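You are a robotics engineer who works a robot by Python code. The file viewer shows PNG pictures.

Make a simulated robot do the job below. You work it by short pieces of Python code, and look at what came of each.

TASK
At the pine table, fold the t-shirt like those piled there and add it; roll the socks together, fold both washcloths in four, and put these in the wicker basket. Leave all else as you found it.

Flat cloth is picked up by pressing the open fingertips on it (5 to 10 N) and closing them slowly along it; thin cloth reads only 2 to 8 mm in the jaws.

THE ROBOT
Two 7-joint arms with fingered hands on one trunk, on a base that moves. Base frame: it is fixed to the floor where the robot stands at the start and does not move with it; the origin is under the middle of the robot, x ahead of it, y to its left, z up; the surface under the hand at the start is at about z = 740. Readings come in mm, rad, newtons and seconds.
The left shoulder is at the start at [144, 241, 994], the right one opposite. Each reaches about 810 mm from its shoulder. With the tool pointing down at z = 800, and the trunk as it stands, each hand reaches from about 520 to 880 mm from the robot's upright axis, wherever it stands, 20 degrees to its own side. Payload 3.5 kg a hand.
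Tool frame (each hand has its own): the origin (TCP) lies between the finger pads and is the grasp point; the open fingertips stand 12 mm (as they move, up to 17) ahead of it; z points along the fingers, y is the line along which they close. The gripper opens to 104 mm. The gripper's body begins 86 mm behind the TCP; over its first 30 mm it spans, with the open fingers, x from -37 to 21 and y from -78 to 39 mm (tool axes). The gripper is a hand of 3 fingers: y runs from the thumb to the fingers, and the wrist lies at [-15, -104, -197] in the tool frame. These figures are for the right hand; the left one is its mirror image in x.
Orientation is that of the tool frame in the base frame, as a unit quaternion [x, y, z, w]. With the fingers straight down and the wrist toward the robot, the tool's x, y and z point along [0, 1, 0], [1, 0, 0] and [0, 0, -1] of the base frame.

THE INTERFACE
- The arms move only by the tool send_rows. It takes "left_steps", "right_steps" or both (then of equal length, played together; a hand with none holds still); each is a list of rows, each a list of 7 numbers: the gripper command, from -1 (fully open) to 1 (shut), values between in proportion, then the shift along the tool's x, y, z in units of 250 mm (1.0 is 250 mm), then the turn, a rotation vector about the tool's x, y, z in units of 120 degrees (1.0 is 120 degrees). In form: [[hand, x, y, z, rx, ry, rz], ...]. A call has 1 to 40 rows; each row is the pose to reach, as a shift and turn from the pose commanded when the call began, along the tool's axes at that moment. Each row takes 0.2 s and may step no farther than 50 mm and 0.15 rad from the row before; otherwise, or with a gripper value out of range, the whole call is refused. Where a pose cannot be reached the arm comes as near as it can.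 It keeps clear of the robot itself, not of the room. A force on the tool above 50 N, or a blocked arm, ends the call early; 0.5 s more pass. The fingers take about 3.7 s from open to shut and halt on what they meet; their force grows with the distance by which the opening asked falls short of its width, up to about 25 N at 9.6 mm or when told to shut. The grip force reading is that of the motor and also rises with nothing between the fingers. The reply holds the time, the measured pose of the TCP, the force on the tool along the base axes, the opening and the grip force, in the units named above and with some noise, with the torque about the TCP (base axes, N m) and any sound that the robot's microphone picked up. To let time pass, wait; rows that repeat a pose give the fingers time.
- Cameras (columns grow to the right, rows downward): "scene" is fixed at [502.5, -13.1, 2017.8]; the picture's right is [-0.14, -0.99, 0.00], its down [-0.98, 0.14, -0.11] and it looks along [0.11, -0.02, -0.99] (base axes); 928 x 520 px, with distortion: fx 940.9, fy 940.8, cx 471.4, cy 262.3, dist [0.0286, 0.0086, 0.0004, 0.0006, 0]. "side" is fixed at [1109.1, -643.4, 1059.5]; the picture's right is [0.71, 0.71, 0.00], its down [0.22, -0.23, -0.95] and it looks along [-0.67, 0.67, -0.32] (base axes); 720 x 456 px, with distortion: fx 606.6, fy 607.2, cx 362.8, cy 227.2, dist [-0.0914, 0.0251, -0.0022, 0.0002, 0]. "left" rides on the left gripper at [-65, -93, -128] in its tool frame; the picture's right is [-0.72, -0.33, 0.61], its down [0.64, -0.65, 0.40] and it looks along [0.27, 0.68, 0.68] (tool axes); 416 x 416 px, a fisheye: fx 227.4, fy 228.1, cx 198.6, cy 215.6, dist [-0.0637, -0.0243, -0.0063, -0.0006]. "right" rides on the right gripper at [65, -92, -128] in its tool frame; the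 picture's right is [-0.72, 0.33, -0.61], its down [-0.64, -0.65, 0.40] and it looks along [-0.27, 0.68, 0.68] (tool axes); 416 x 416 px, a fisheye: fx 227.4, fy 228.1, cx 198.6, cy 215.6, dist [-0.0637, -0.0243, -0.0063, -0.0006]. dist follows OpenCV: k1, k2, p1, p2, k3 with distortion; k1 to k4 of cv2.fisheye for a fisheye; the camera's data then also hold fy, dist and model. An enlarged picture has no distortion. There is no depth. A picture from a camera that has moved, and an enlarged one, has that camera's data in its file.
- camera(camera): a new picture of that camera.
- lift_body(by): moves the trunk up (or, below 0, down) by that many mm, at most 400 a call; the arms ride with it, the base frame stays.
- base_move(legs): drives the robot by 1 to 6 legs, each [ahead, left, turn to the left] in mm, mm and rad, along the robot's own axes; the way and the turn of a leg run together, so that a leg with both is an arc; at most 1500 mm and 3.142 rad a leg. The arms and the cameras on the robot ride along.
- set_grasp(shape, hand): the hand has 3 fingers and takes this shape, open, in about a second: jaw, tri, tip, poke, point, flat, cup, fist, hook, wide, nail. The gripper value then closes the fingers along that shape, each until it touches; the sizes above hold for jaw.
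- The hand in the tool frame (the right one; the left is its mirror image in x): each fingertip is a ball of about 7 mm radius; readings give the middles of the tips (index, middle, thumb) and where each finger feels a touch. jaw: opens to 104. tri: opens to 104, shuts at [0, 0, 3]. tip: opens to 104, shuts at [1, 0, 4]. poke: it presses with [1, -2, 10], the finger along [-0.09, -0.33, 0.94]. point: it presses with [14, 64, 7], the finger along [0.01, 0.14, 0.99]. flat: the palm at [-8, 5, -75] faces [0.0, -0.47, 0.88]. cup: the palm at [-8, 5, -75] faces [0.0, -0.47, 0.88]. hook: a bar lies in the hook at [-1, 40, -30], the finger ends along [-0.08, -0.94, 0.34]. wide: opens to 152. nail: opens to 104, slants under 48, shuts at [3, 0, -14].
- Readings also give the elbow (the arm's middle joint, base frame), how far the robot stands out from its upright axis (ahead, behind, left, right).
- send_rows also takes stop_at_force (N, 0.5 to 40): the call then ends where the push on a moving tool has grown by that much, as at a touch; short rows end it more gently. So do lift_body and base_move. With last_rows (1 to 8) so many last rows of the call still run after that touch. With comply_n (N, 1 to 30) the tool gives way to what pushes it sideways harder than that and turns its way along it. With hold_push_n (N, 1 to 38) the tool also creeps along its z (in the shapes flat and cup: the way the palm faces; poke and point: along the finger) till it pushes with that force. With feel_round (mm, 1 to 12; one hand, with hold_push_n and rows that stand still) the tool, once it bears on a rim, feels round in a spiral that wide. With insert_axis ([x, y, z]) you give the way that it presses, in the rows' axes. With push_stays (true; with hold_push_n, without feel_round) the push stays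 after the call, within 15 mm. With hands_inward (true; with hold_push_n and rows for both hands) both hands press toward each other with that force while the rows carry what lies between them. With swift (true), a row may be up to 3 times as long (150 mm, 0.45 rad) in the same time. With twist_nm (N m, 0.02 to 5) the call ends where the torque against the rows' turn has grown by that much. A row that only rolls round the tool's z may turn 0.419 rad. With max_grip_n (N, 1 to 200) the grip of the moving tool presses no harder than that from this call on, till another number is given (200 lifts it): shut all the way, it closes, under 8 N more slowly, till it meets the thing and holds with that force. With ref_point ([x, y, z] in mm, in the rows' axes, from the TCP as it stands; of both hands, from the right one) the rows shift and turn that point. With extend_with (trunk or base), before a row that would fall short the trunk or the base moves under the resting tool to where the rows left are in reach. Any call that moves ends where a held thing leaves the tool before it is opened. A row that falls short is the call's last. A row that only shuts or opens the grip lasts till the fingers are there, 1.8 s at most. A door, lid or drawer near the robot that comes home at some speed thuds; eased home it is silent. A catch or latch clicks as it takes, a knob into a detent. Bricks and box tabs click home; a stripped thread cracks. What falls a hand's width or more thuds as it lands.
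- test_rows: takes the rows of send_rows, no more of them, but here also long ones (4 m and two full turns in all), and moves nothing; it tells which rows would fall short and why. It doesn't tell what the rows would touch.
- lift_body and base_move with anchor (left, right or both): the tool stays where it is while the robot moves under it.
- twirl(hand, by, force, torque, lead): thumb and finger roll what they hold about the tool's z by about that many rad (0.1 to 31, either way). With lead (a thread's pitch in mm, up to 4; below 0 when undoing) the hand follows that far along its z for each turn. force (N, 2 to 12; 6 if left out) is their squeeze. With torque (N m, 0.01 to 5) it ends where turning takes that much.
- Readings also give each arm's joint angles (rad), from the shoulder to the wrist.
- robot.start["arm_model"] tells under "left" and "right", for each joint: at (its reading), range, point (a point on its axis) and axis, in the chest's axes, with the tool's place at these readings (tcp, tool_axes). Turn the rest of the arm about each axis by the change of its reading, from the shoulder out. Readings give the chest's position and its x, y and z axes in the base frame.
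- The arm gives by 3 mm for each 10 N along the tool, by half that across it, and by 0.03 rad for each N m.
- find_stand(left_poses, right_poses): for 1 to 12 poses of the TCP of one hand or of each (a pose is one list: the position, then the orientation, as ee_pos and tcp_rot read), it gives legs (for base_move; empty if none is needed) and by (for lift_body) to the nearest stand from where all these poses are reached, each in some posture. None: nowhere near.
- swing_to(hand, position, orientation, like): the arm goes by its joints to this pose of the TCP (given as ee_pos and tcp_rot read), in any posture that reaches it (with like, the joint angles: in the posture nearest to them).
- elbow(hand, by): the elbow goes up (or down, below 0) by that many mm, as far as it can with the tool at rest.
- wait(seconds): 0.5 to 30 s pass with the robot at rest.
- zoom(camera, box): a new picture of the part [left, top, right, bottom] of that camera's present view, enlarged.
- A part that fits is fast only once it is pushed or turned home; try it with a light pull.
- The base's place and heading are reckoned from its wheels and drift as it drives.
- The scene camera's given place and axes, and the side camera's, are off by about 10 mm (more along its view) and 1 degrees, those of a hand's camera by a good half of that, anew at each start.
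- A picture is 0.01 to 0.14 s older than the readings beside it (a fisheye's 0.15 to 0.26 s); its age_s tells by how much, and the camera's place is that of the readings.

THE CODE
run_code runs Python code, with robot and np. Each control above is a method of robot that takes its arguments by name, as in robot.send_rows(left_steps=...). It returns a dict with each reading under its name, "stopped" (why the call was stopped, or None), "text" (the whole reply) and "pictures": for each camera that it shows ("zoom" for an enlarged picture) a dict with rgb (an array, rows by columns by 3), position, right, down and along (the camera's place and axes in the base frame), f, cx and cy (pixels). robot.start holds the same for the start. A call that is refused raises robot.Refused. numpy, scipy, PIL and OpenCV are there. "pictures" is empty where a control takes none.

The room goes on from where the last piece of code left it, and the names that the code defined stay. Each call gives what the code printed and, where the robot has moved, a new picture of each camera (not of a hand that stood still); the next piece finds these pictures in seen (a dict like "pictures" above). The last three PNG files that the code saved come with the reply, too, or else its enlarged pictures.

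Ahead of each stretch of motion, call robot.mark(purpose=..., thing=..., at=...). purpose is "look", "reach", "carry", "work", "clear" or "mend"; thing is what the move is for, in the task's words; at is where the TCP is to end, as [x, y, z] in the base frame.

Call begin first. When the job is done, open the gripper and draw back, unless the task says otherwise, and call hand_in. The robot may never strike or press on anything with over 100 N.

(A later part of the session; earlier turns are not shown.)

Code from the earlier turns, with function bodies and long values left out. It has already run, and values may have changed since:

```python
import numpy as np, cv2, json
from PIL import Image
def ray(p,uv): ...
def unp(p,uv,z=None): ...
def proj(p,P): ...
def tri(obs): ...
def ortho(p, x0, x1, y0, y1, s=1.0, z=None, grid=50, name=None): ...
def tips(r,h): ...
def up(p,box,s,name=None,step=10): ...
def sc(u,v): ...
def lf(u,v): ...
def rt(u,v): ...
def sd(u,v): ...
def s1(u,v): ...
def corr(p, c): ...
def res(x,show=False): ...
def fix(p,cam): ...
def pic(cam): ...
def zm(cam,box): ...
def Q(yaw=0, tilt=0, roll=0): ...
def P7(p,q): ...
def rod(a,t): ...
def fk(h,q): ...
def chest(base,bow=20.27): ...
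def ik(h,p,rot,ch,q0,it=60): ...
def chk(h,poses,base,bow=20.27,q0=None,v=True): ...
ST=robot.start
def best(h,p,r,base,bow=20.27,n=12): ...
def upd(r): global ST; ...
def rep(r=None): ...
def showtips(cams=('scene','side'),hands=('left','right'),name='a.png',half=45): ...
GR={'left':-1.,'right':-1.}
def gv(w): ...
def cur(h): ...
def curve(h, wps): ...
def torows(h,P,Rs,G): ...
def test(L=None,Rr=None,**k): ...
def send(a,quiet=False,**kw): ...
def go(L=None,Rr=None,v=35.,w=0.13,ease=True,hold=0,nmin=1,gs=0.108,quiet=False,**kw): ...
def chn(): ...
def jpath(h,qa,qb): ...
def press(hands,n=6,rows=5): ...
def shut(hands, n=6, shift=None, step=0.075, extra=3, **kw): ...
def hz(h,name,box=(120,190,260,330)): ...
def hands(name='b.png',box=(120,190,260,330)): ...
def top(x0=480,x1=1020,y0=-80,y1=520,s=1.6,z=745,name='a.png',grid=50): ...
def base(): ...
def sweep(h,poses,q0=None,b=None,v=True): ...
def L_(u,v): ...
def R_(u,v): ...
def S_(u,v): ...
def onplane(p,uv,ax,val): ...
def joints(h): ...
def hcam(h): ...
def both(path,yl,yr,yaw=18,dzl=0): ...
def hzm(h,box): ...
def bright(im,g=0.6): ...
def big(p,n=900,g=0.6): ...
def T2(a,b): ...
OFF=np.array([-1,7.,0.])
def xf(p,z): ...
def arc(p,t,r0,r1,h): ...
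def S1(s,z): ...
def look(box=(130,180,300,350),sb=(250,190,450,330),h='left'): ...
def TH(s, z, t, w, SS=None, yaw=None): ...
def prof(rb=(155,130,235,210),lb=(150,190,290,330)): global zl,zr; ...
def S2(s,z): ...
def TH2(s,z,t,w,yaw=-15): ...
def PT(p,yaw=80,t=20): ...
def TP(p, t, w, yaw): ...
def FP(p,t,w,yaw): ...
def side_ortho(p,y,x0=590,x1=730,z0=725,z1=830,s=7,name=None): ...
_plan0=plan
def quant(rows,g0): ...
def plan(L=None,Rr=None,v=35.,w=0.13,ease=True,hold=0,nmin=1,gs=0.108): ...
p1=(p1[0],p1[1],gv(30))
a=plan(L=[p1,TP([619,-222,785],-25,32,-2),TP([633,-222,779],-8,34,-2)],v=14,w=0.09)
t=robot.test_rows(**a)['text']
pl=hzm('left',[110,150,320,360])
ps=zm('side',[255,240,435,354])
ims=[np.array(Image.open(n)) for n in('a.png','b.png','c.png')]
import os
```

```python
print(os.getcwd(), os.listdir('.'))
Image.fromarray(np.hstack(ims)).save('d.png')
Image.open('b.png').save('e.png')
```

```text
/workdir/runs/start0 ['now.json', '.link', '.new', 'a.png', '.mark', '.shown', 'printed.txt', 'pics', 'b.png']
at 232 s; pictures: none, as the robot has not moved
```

View /workdir/runs/start0/d.png

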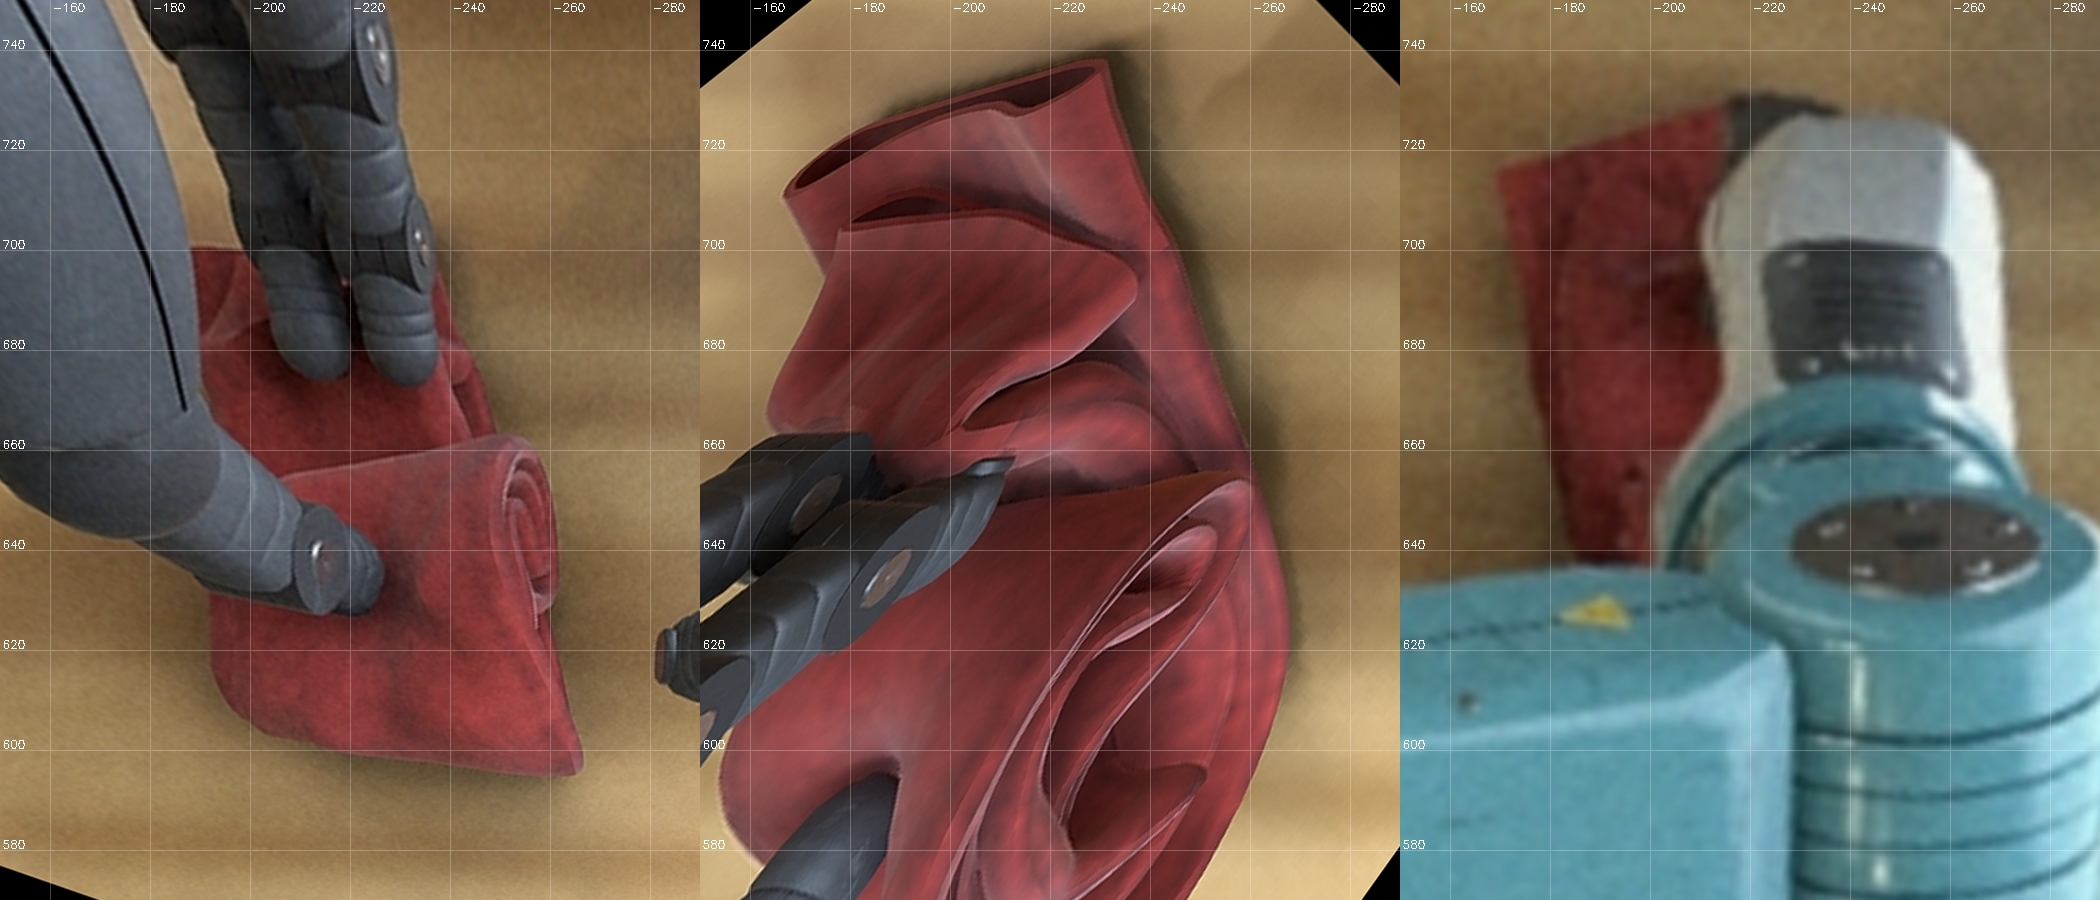

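View /workdir/runs/start0/e.png

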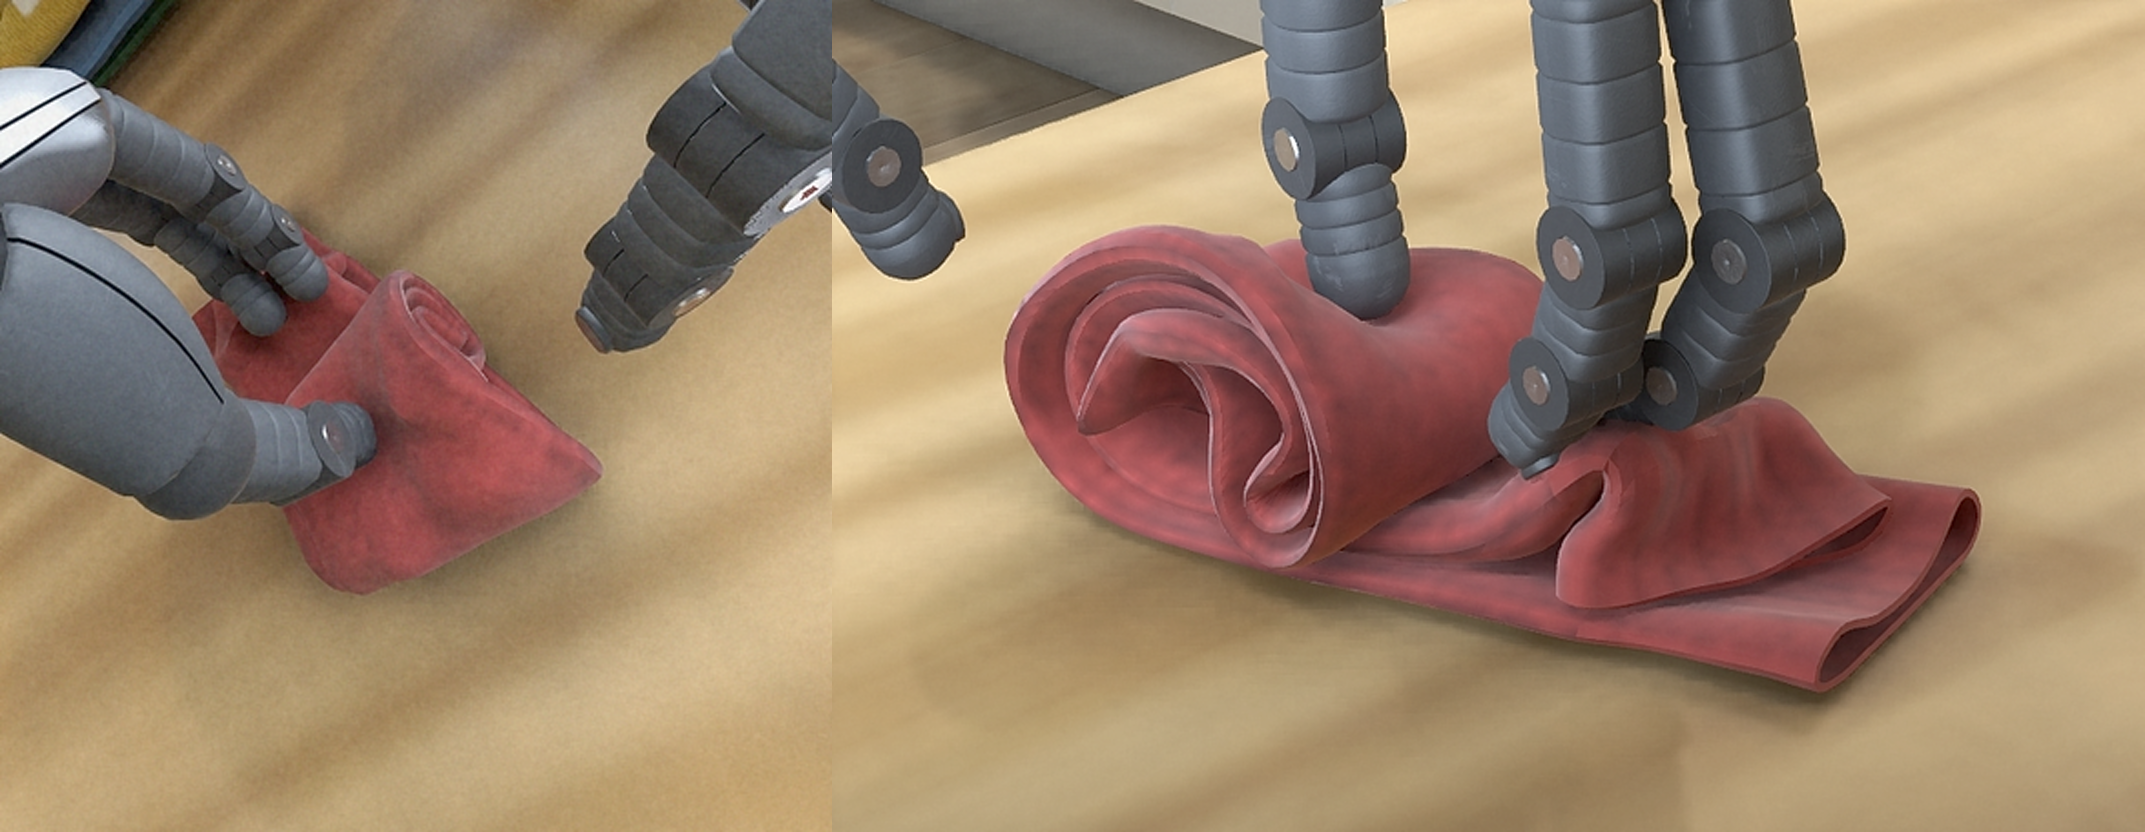

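```python
robot.mark(purpose='work',thing='socks',at=[640,-315,758])
a=plan(Rr=[PT([630,-266,803],80,20),PT([637,-247,792],80,20),PT([638,-246,771],80,20)],v=16)
t=robot.test_rows(**a)['text']; print(t[:100])
if 'every row' in t:
    send(a,quiet=True)
    robot.mark(purpose='reach',thing='socks',at=[620,-227,765])
    a=plan(L=[TP([628,-222,798],-6,38,0),TP([596,-230,795],4,56,6),TP([583,-234,770],16,60,10),TP([585,-234,750],19,56,10)],v=20,w=0.1)
    t=robot.test_rows(**a)['text']; print(t[:100])
    if 'every row' in t: send(a)
    print(tips(ST,'left')+OFF,tips(ST,'right')+OFF)
    zr=hzm('right',[120,110,270,260]); side_ortho(zr,-262,560,710,name='a.png'); look(); top(560,760,-300,-140,4,755,'c.png',20)
```

```text
every row is in reach
right fingertips at the last pose, as now bent (base frame): [[639.0, -257.0, 
every row is in reach
left fingertips at the last pose, as now bent (base frame): [[643.0, -238.0, 7
t 236.7 stopped None base [72.9, -203.0, -0.003] chest [197.9, -201.1, 1001.1]
  left [618.2, -235.6, 764.1] w 56.1 gf 0.1 F [0.6, 0.2, 0.1] q [ 2.03 -0.02 -1.92  1.91  0.74 -1.76  2.18] elb [517.0, 5.0, 1016.0]
  right [642.4, -317.3, 755.7] w 0.0 gf 0.2 F [-0.6, 1.1, -1.8] q [ 1.55  0.9  -1.35  1.71  2.08 -0.78 -0.94] elb [413.0, -661.0, 924.0]
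  >> left joints allow a turn about the tool's z of: [1.745, -1.047]
[[ 652.066 -228.566  771.99 ]
 [ 649.157 -212.428  771.288]
 [ 584.423 -234.077  749.732]] [[ 637.782 -249.881  776.779]
 [ 647.036 -337.457  806.572]
 [ 628.424 -287.515  792.027]]
at 237 s; pictures: scene, right, left, side, a.png, b.png, c.png
```

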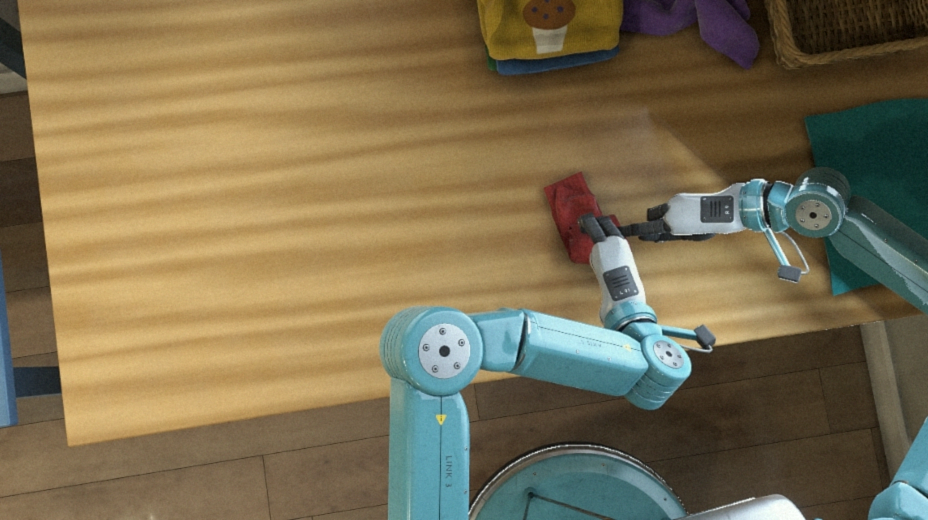

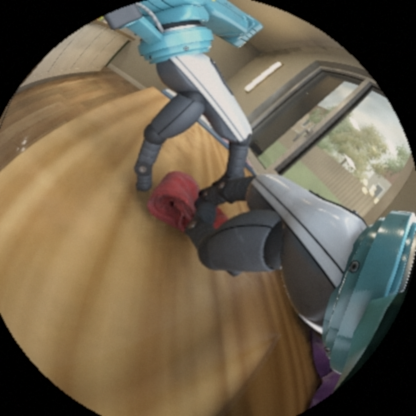

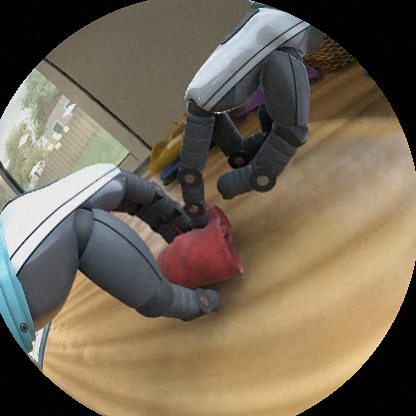

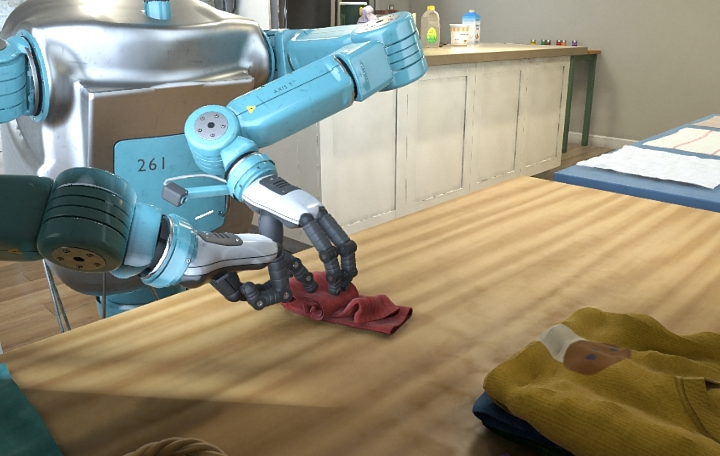

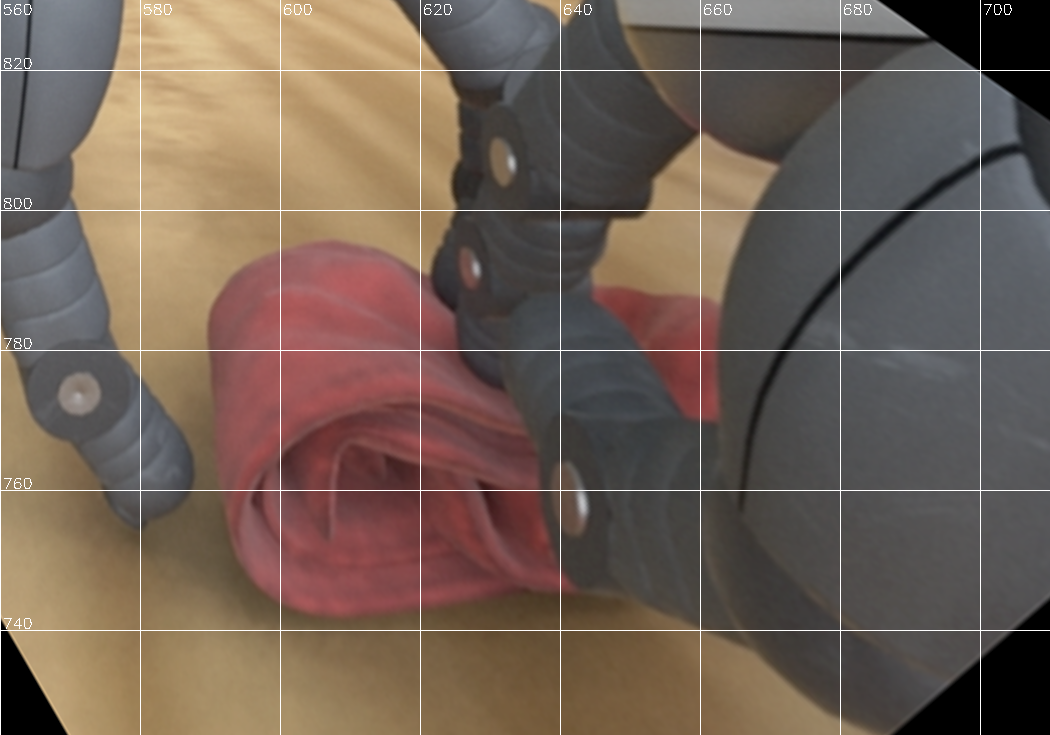

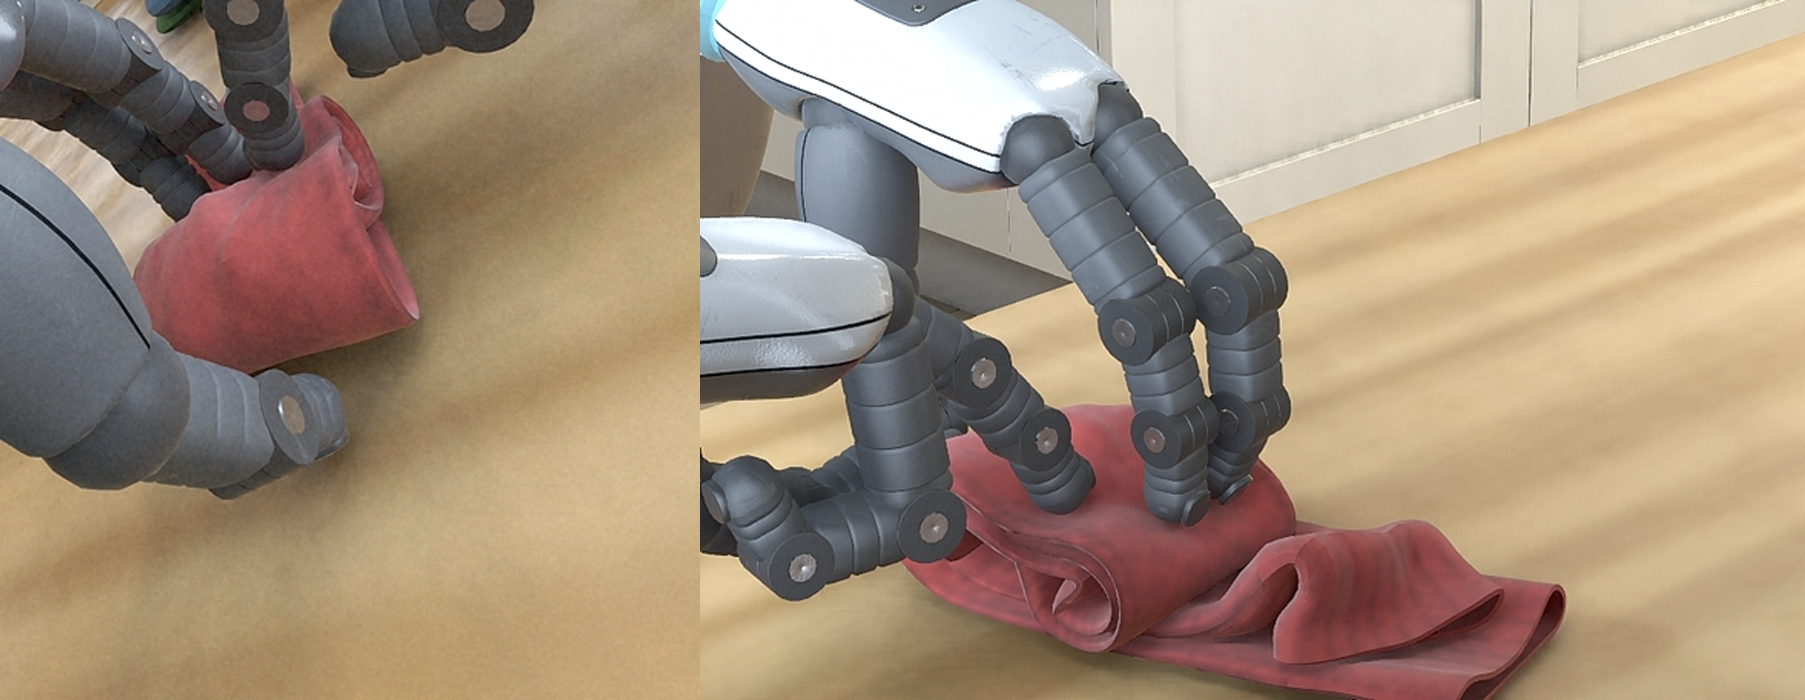

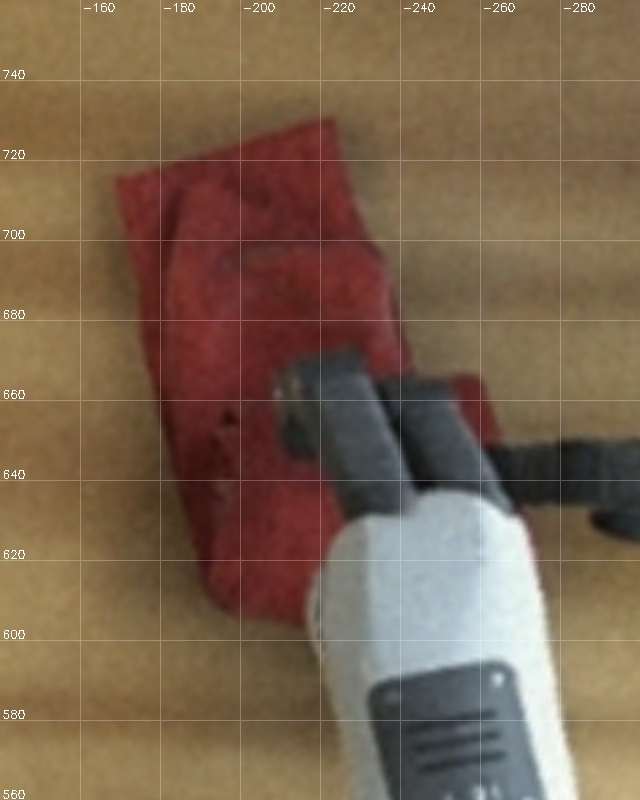

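```python
robot.mark(purpose='work',thing='socks',at=[607,-228,777])
go(L=[FP([656,-219,768],19,44,12)],v=12,w=0.08,quiet=True)
a=plan(L=[FP([658,-218,767],8,31,15),FP([656,-218,766],-5,21,17),([626,-224,774],Q(17,-30),gv(21)),([607,-229,778],Q(17,-56),gv(21))],
       Rr=[PT([639,-256,788],80,20),PT([636,-280,797],80,20),PT([628,-294,798],80,20),PT([618,-296,798],80,20)],v=14,w=0.085)
t=robot.test_rows(**a)['text']; print(t[:300], len(a['left_steps']))
if 'every row' in t:
    send(a)
    print(tips(ST,'left')+OFF)
    zr=hzm('right',[120,120,270,270]); side_ortho(zr,-264,550,700,name='a.png'); look(); top(560,760,-300,-140,4,755,'c.png',20)
```

```text
every row is in reach
left fingertips at the last pose, as now bent (base frame): [[617.0, -239.0, 759.0], [614.0, -223.0, 758.0], [596.0, -240.0, 792.0]]
right fingertips at the last pose, as now bent (base frame): [[618.0, -306.0, 804.0], [627.0, -394.0, 833.0], [608.0, -344.0, 818.0]] 18
t 242.3 stopped None base [72.9, -203.0, -0.003] chest [197.8, -201.1, 1001.2]
  left [608.2, -236.1, 778.1] w 13.7 gf 0.7 F [-0.7, -1.6, 0.5] q [ 1.81  0.02 -1.42  0.96  1.7  -1.74  1.26] elb [517.0, 16.0, 964.0]
  right [622.0, -367.1, 782.4] w 0.0 gf 0.1 F [-0.2, 1.4, -2.0] q [ 1.56  1.06 -1.31  1.8   2.17 -0.86 -1.  ] elb [378.0, -692.0, 940.9]
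  >> left joints allow a turn about the tool's z of: [1.92, -0.524] | right joints allow a turn about the tool's z of: [0.524, -2.618]
[[ 612.756 -233.749  763.891]
 [ 609.34  -216.919  763.924]
 [ 596.546 -231.821  788.553]]
at 246 s; pictures: scene, right, left, side, a.png, b.png, c.png
```

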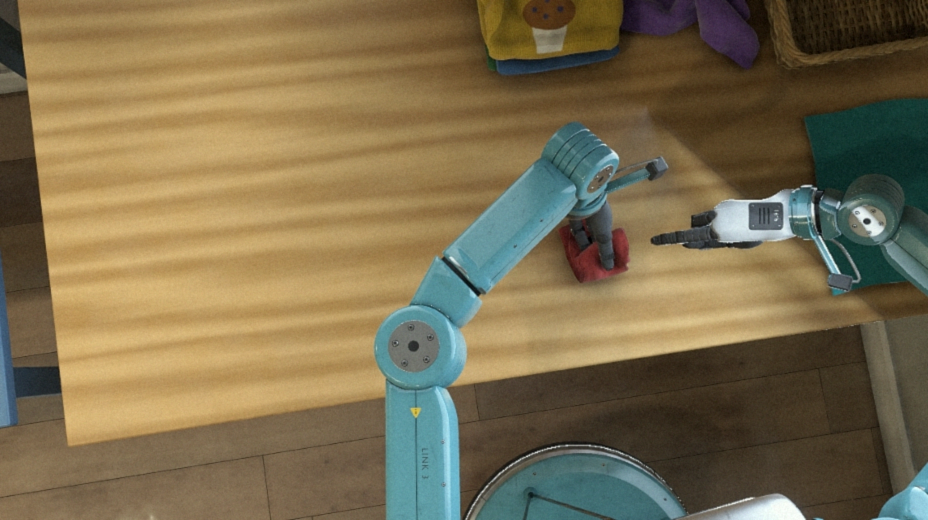

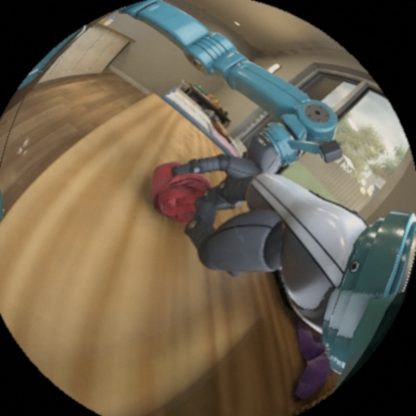

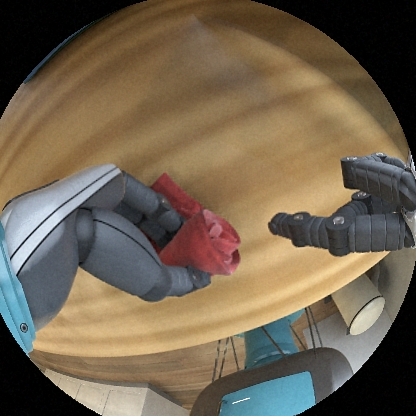

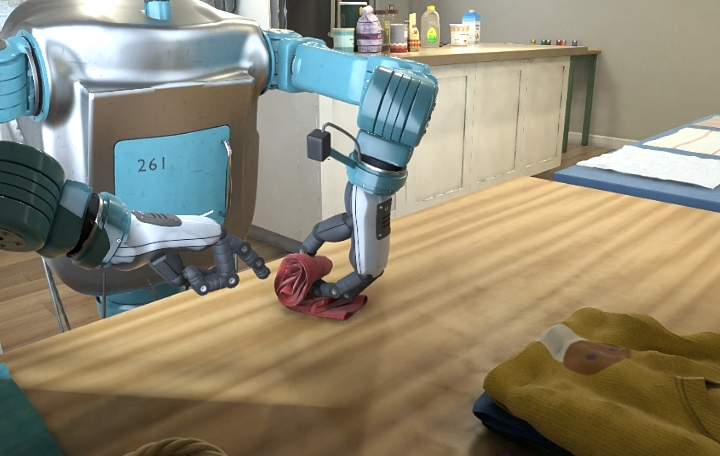

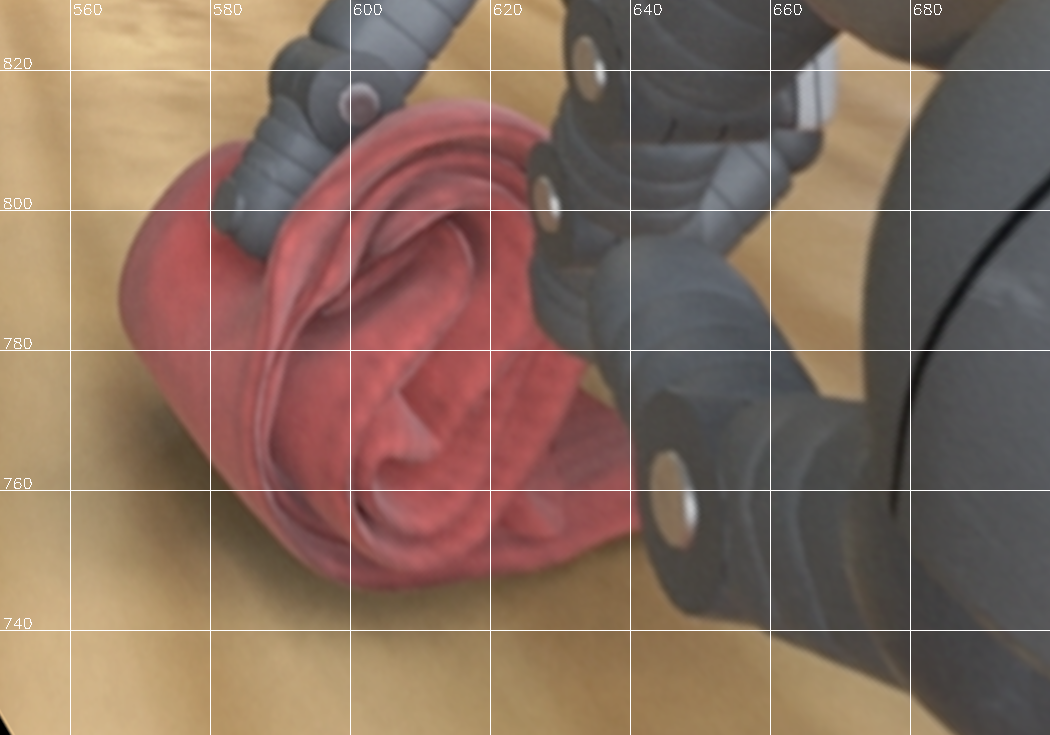

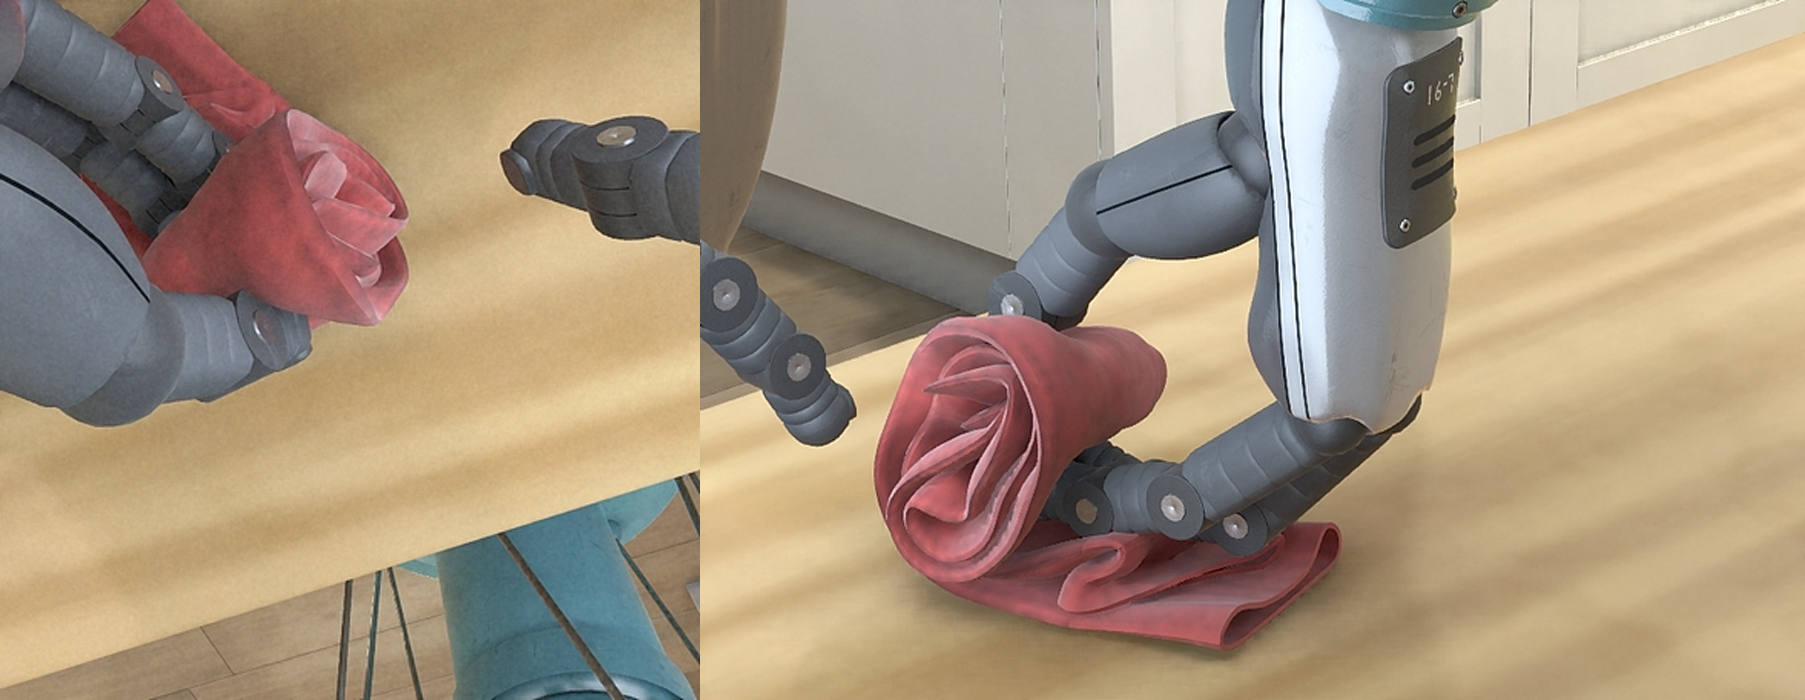

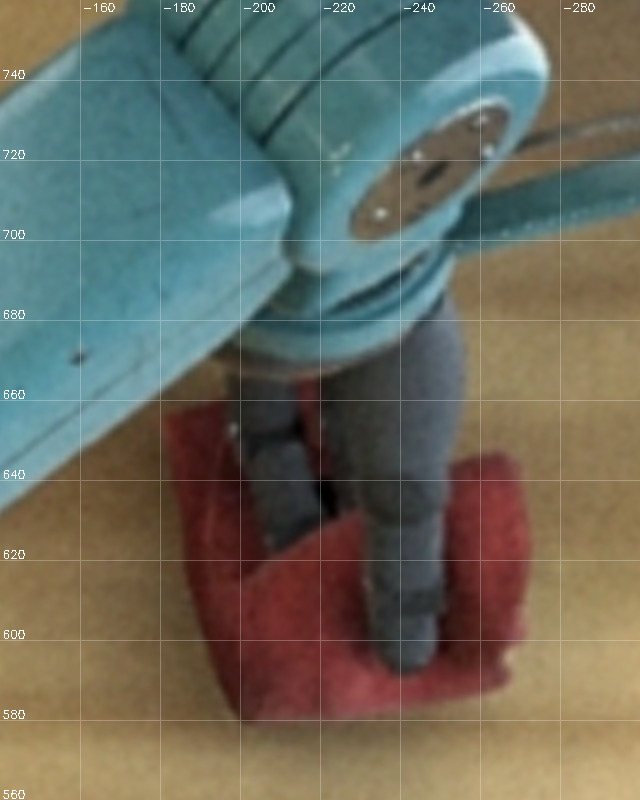

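```python
robot.mark(purpose='work',thing='socks',at=[662,-213,779])
p1=TP([606,-229,790],-42,26,16); p1=(p1[0],p1[1],gv(28))
a=plan(L=[p1,TP([622,-225,788],-25,34,15),TP([638,-221,781],-8,36,14)],v=14,w=0.09)
t=robot.test_rows(**a)['text']; print(t[:100])
if 'every row' in t:
    send(a)
    print(tips(ST,'left')+OFF)
    pl=hzm('left',[110,150,320,360]); ortho(pl,570,720,-290,-160,5,770,20,'c.png')
    zr=hzm('right',[120,120,270,270]); side_ortho(zr,-260,560,710,name='a.png'); look()
```

```text
every row is in reach
left fingertips at the last pose, as now bent (base frame): [[678.0, -224.0, 7
t 249.8 stopped None base [72.9, -203.0, -0.003] chest [197.7, -201.2, 1001.4]
  left [663.7, -221.5, 780.8] w 33.8 gf 0.0 F [-0.6, -0.4, 0.2] q [ 1.99  0.12 -1.67  1.55  1.14 -1.55  1.71] elb [519.0, 45.0, 1013.0]
  right [621.9, -367.0, 782.5] w 0.0 gf 0.0 F [-0.6, 1.3, -1.8] q [ 1.56  1.06 -1.31  1.79  2.17 -0.86 -1.  ] elb [378.0, -692.0, 940.9]
  >> left joints allow a turn about the tool's z of: [2.443, -1.222]
[[ 687.586 -214.406  772.93 ]
 [ 683.618 -197.771  773.099]
 [ 637.671 -221.335  781.548]]
at 254 s; pictures: scene, left, side, c.png, a.png, b.png
```

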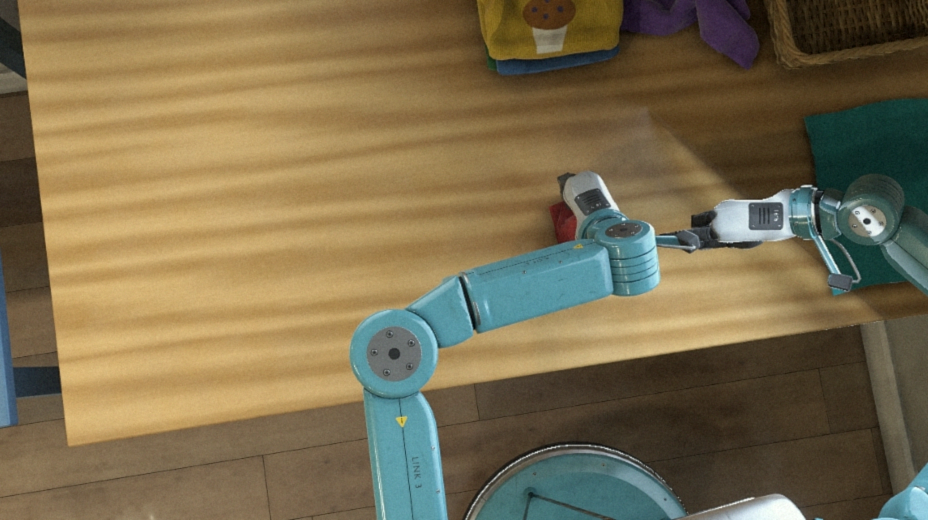

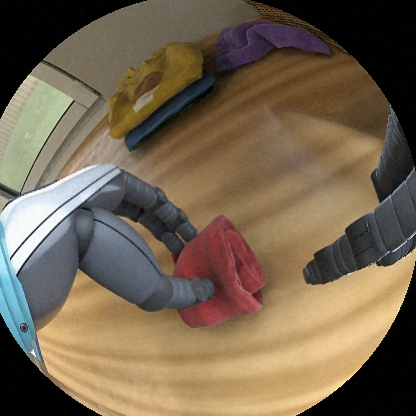

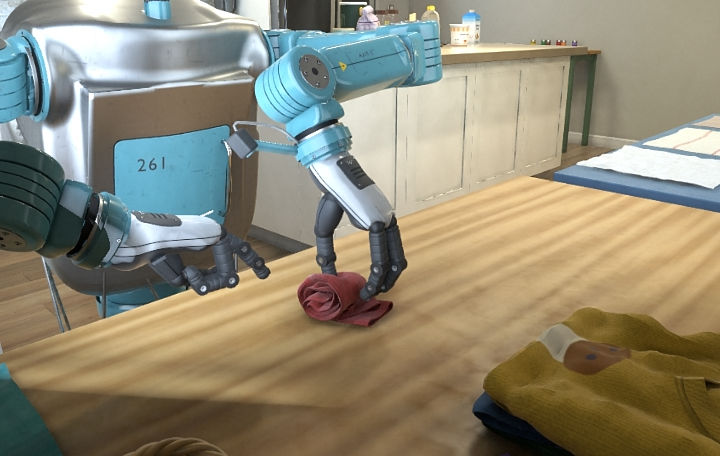

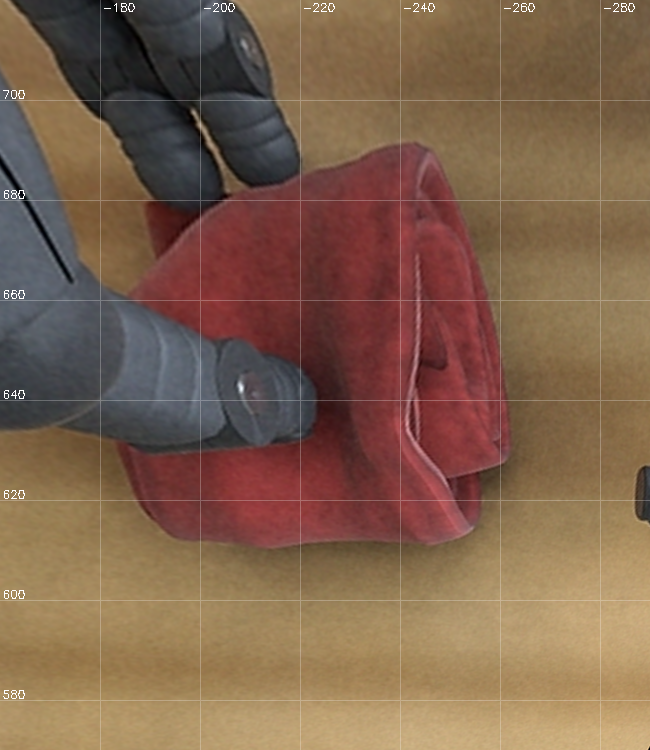

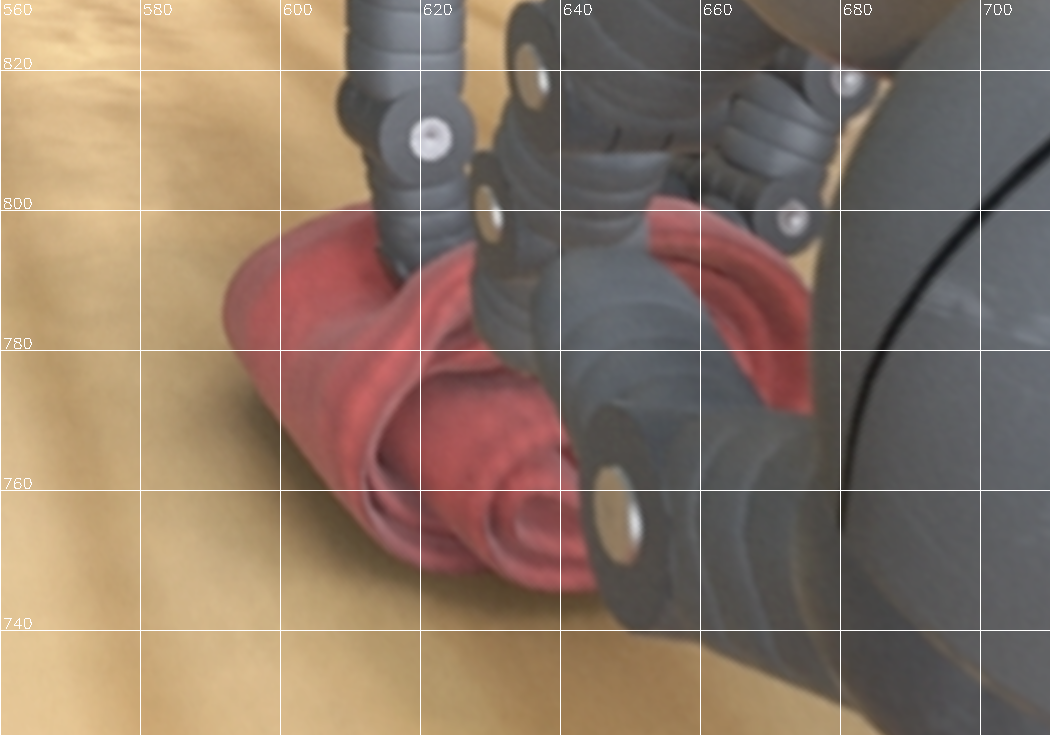

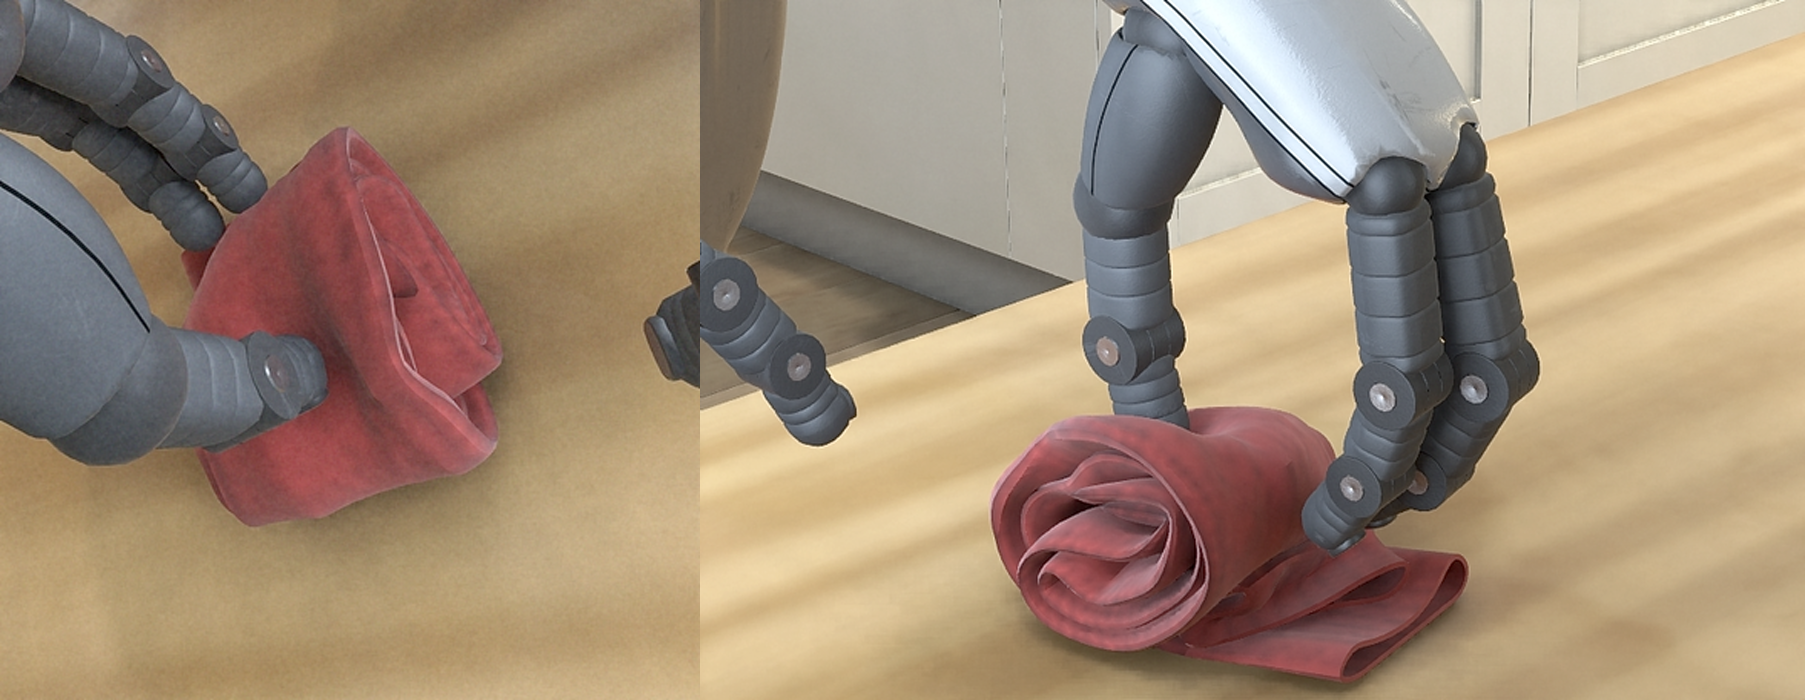

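```python
ps=zm('side',[270,250,412,340]); ortho(ps,590,740,-290,-150,5,744,20,'a.png')
Image.fromarray(cv2.resize(bright(ps['rgb'],0.8),None,fx=2,fy=2,interpolation=cv2.INTER_CUBIC)).save('b.png')
top(580,740,-290,-150,5,748,'c.png',20);
```

```text
at 255 s; pictures: a.png, b.png, c.png
```

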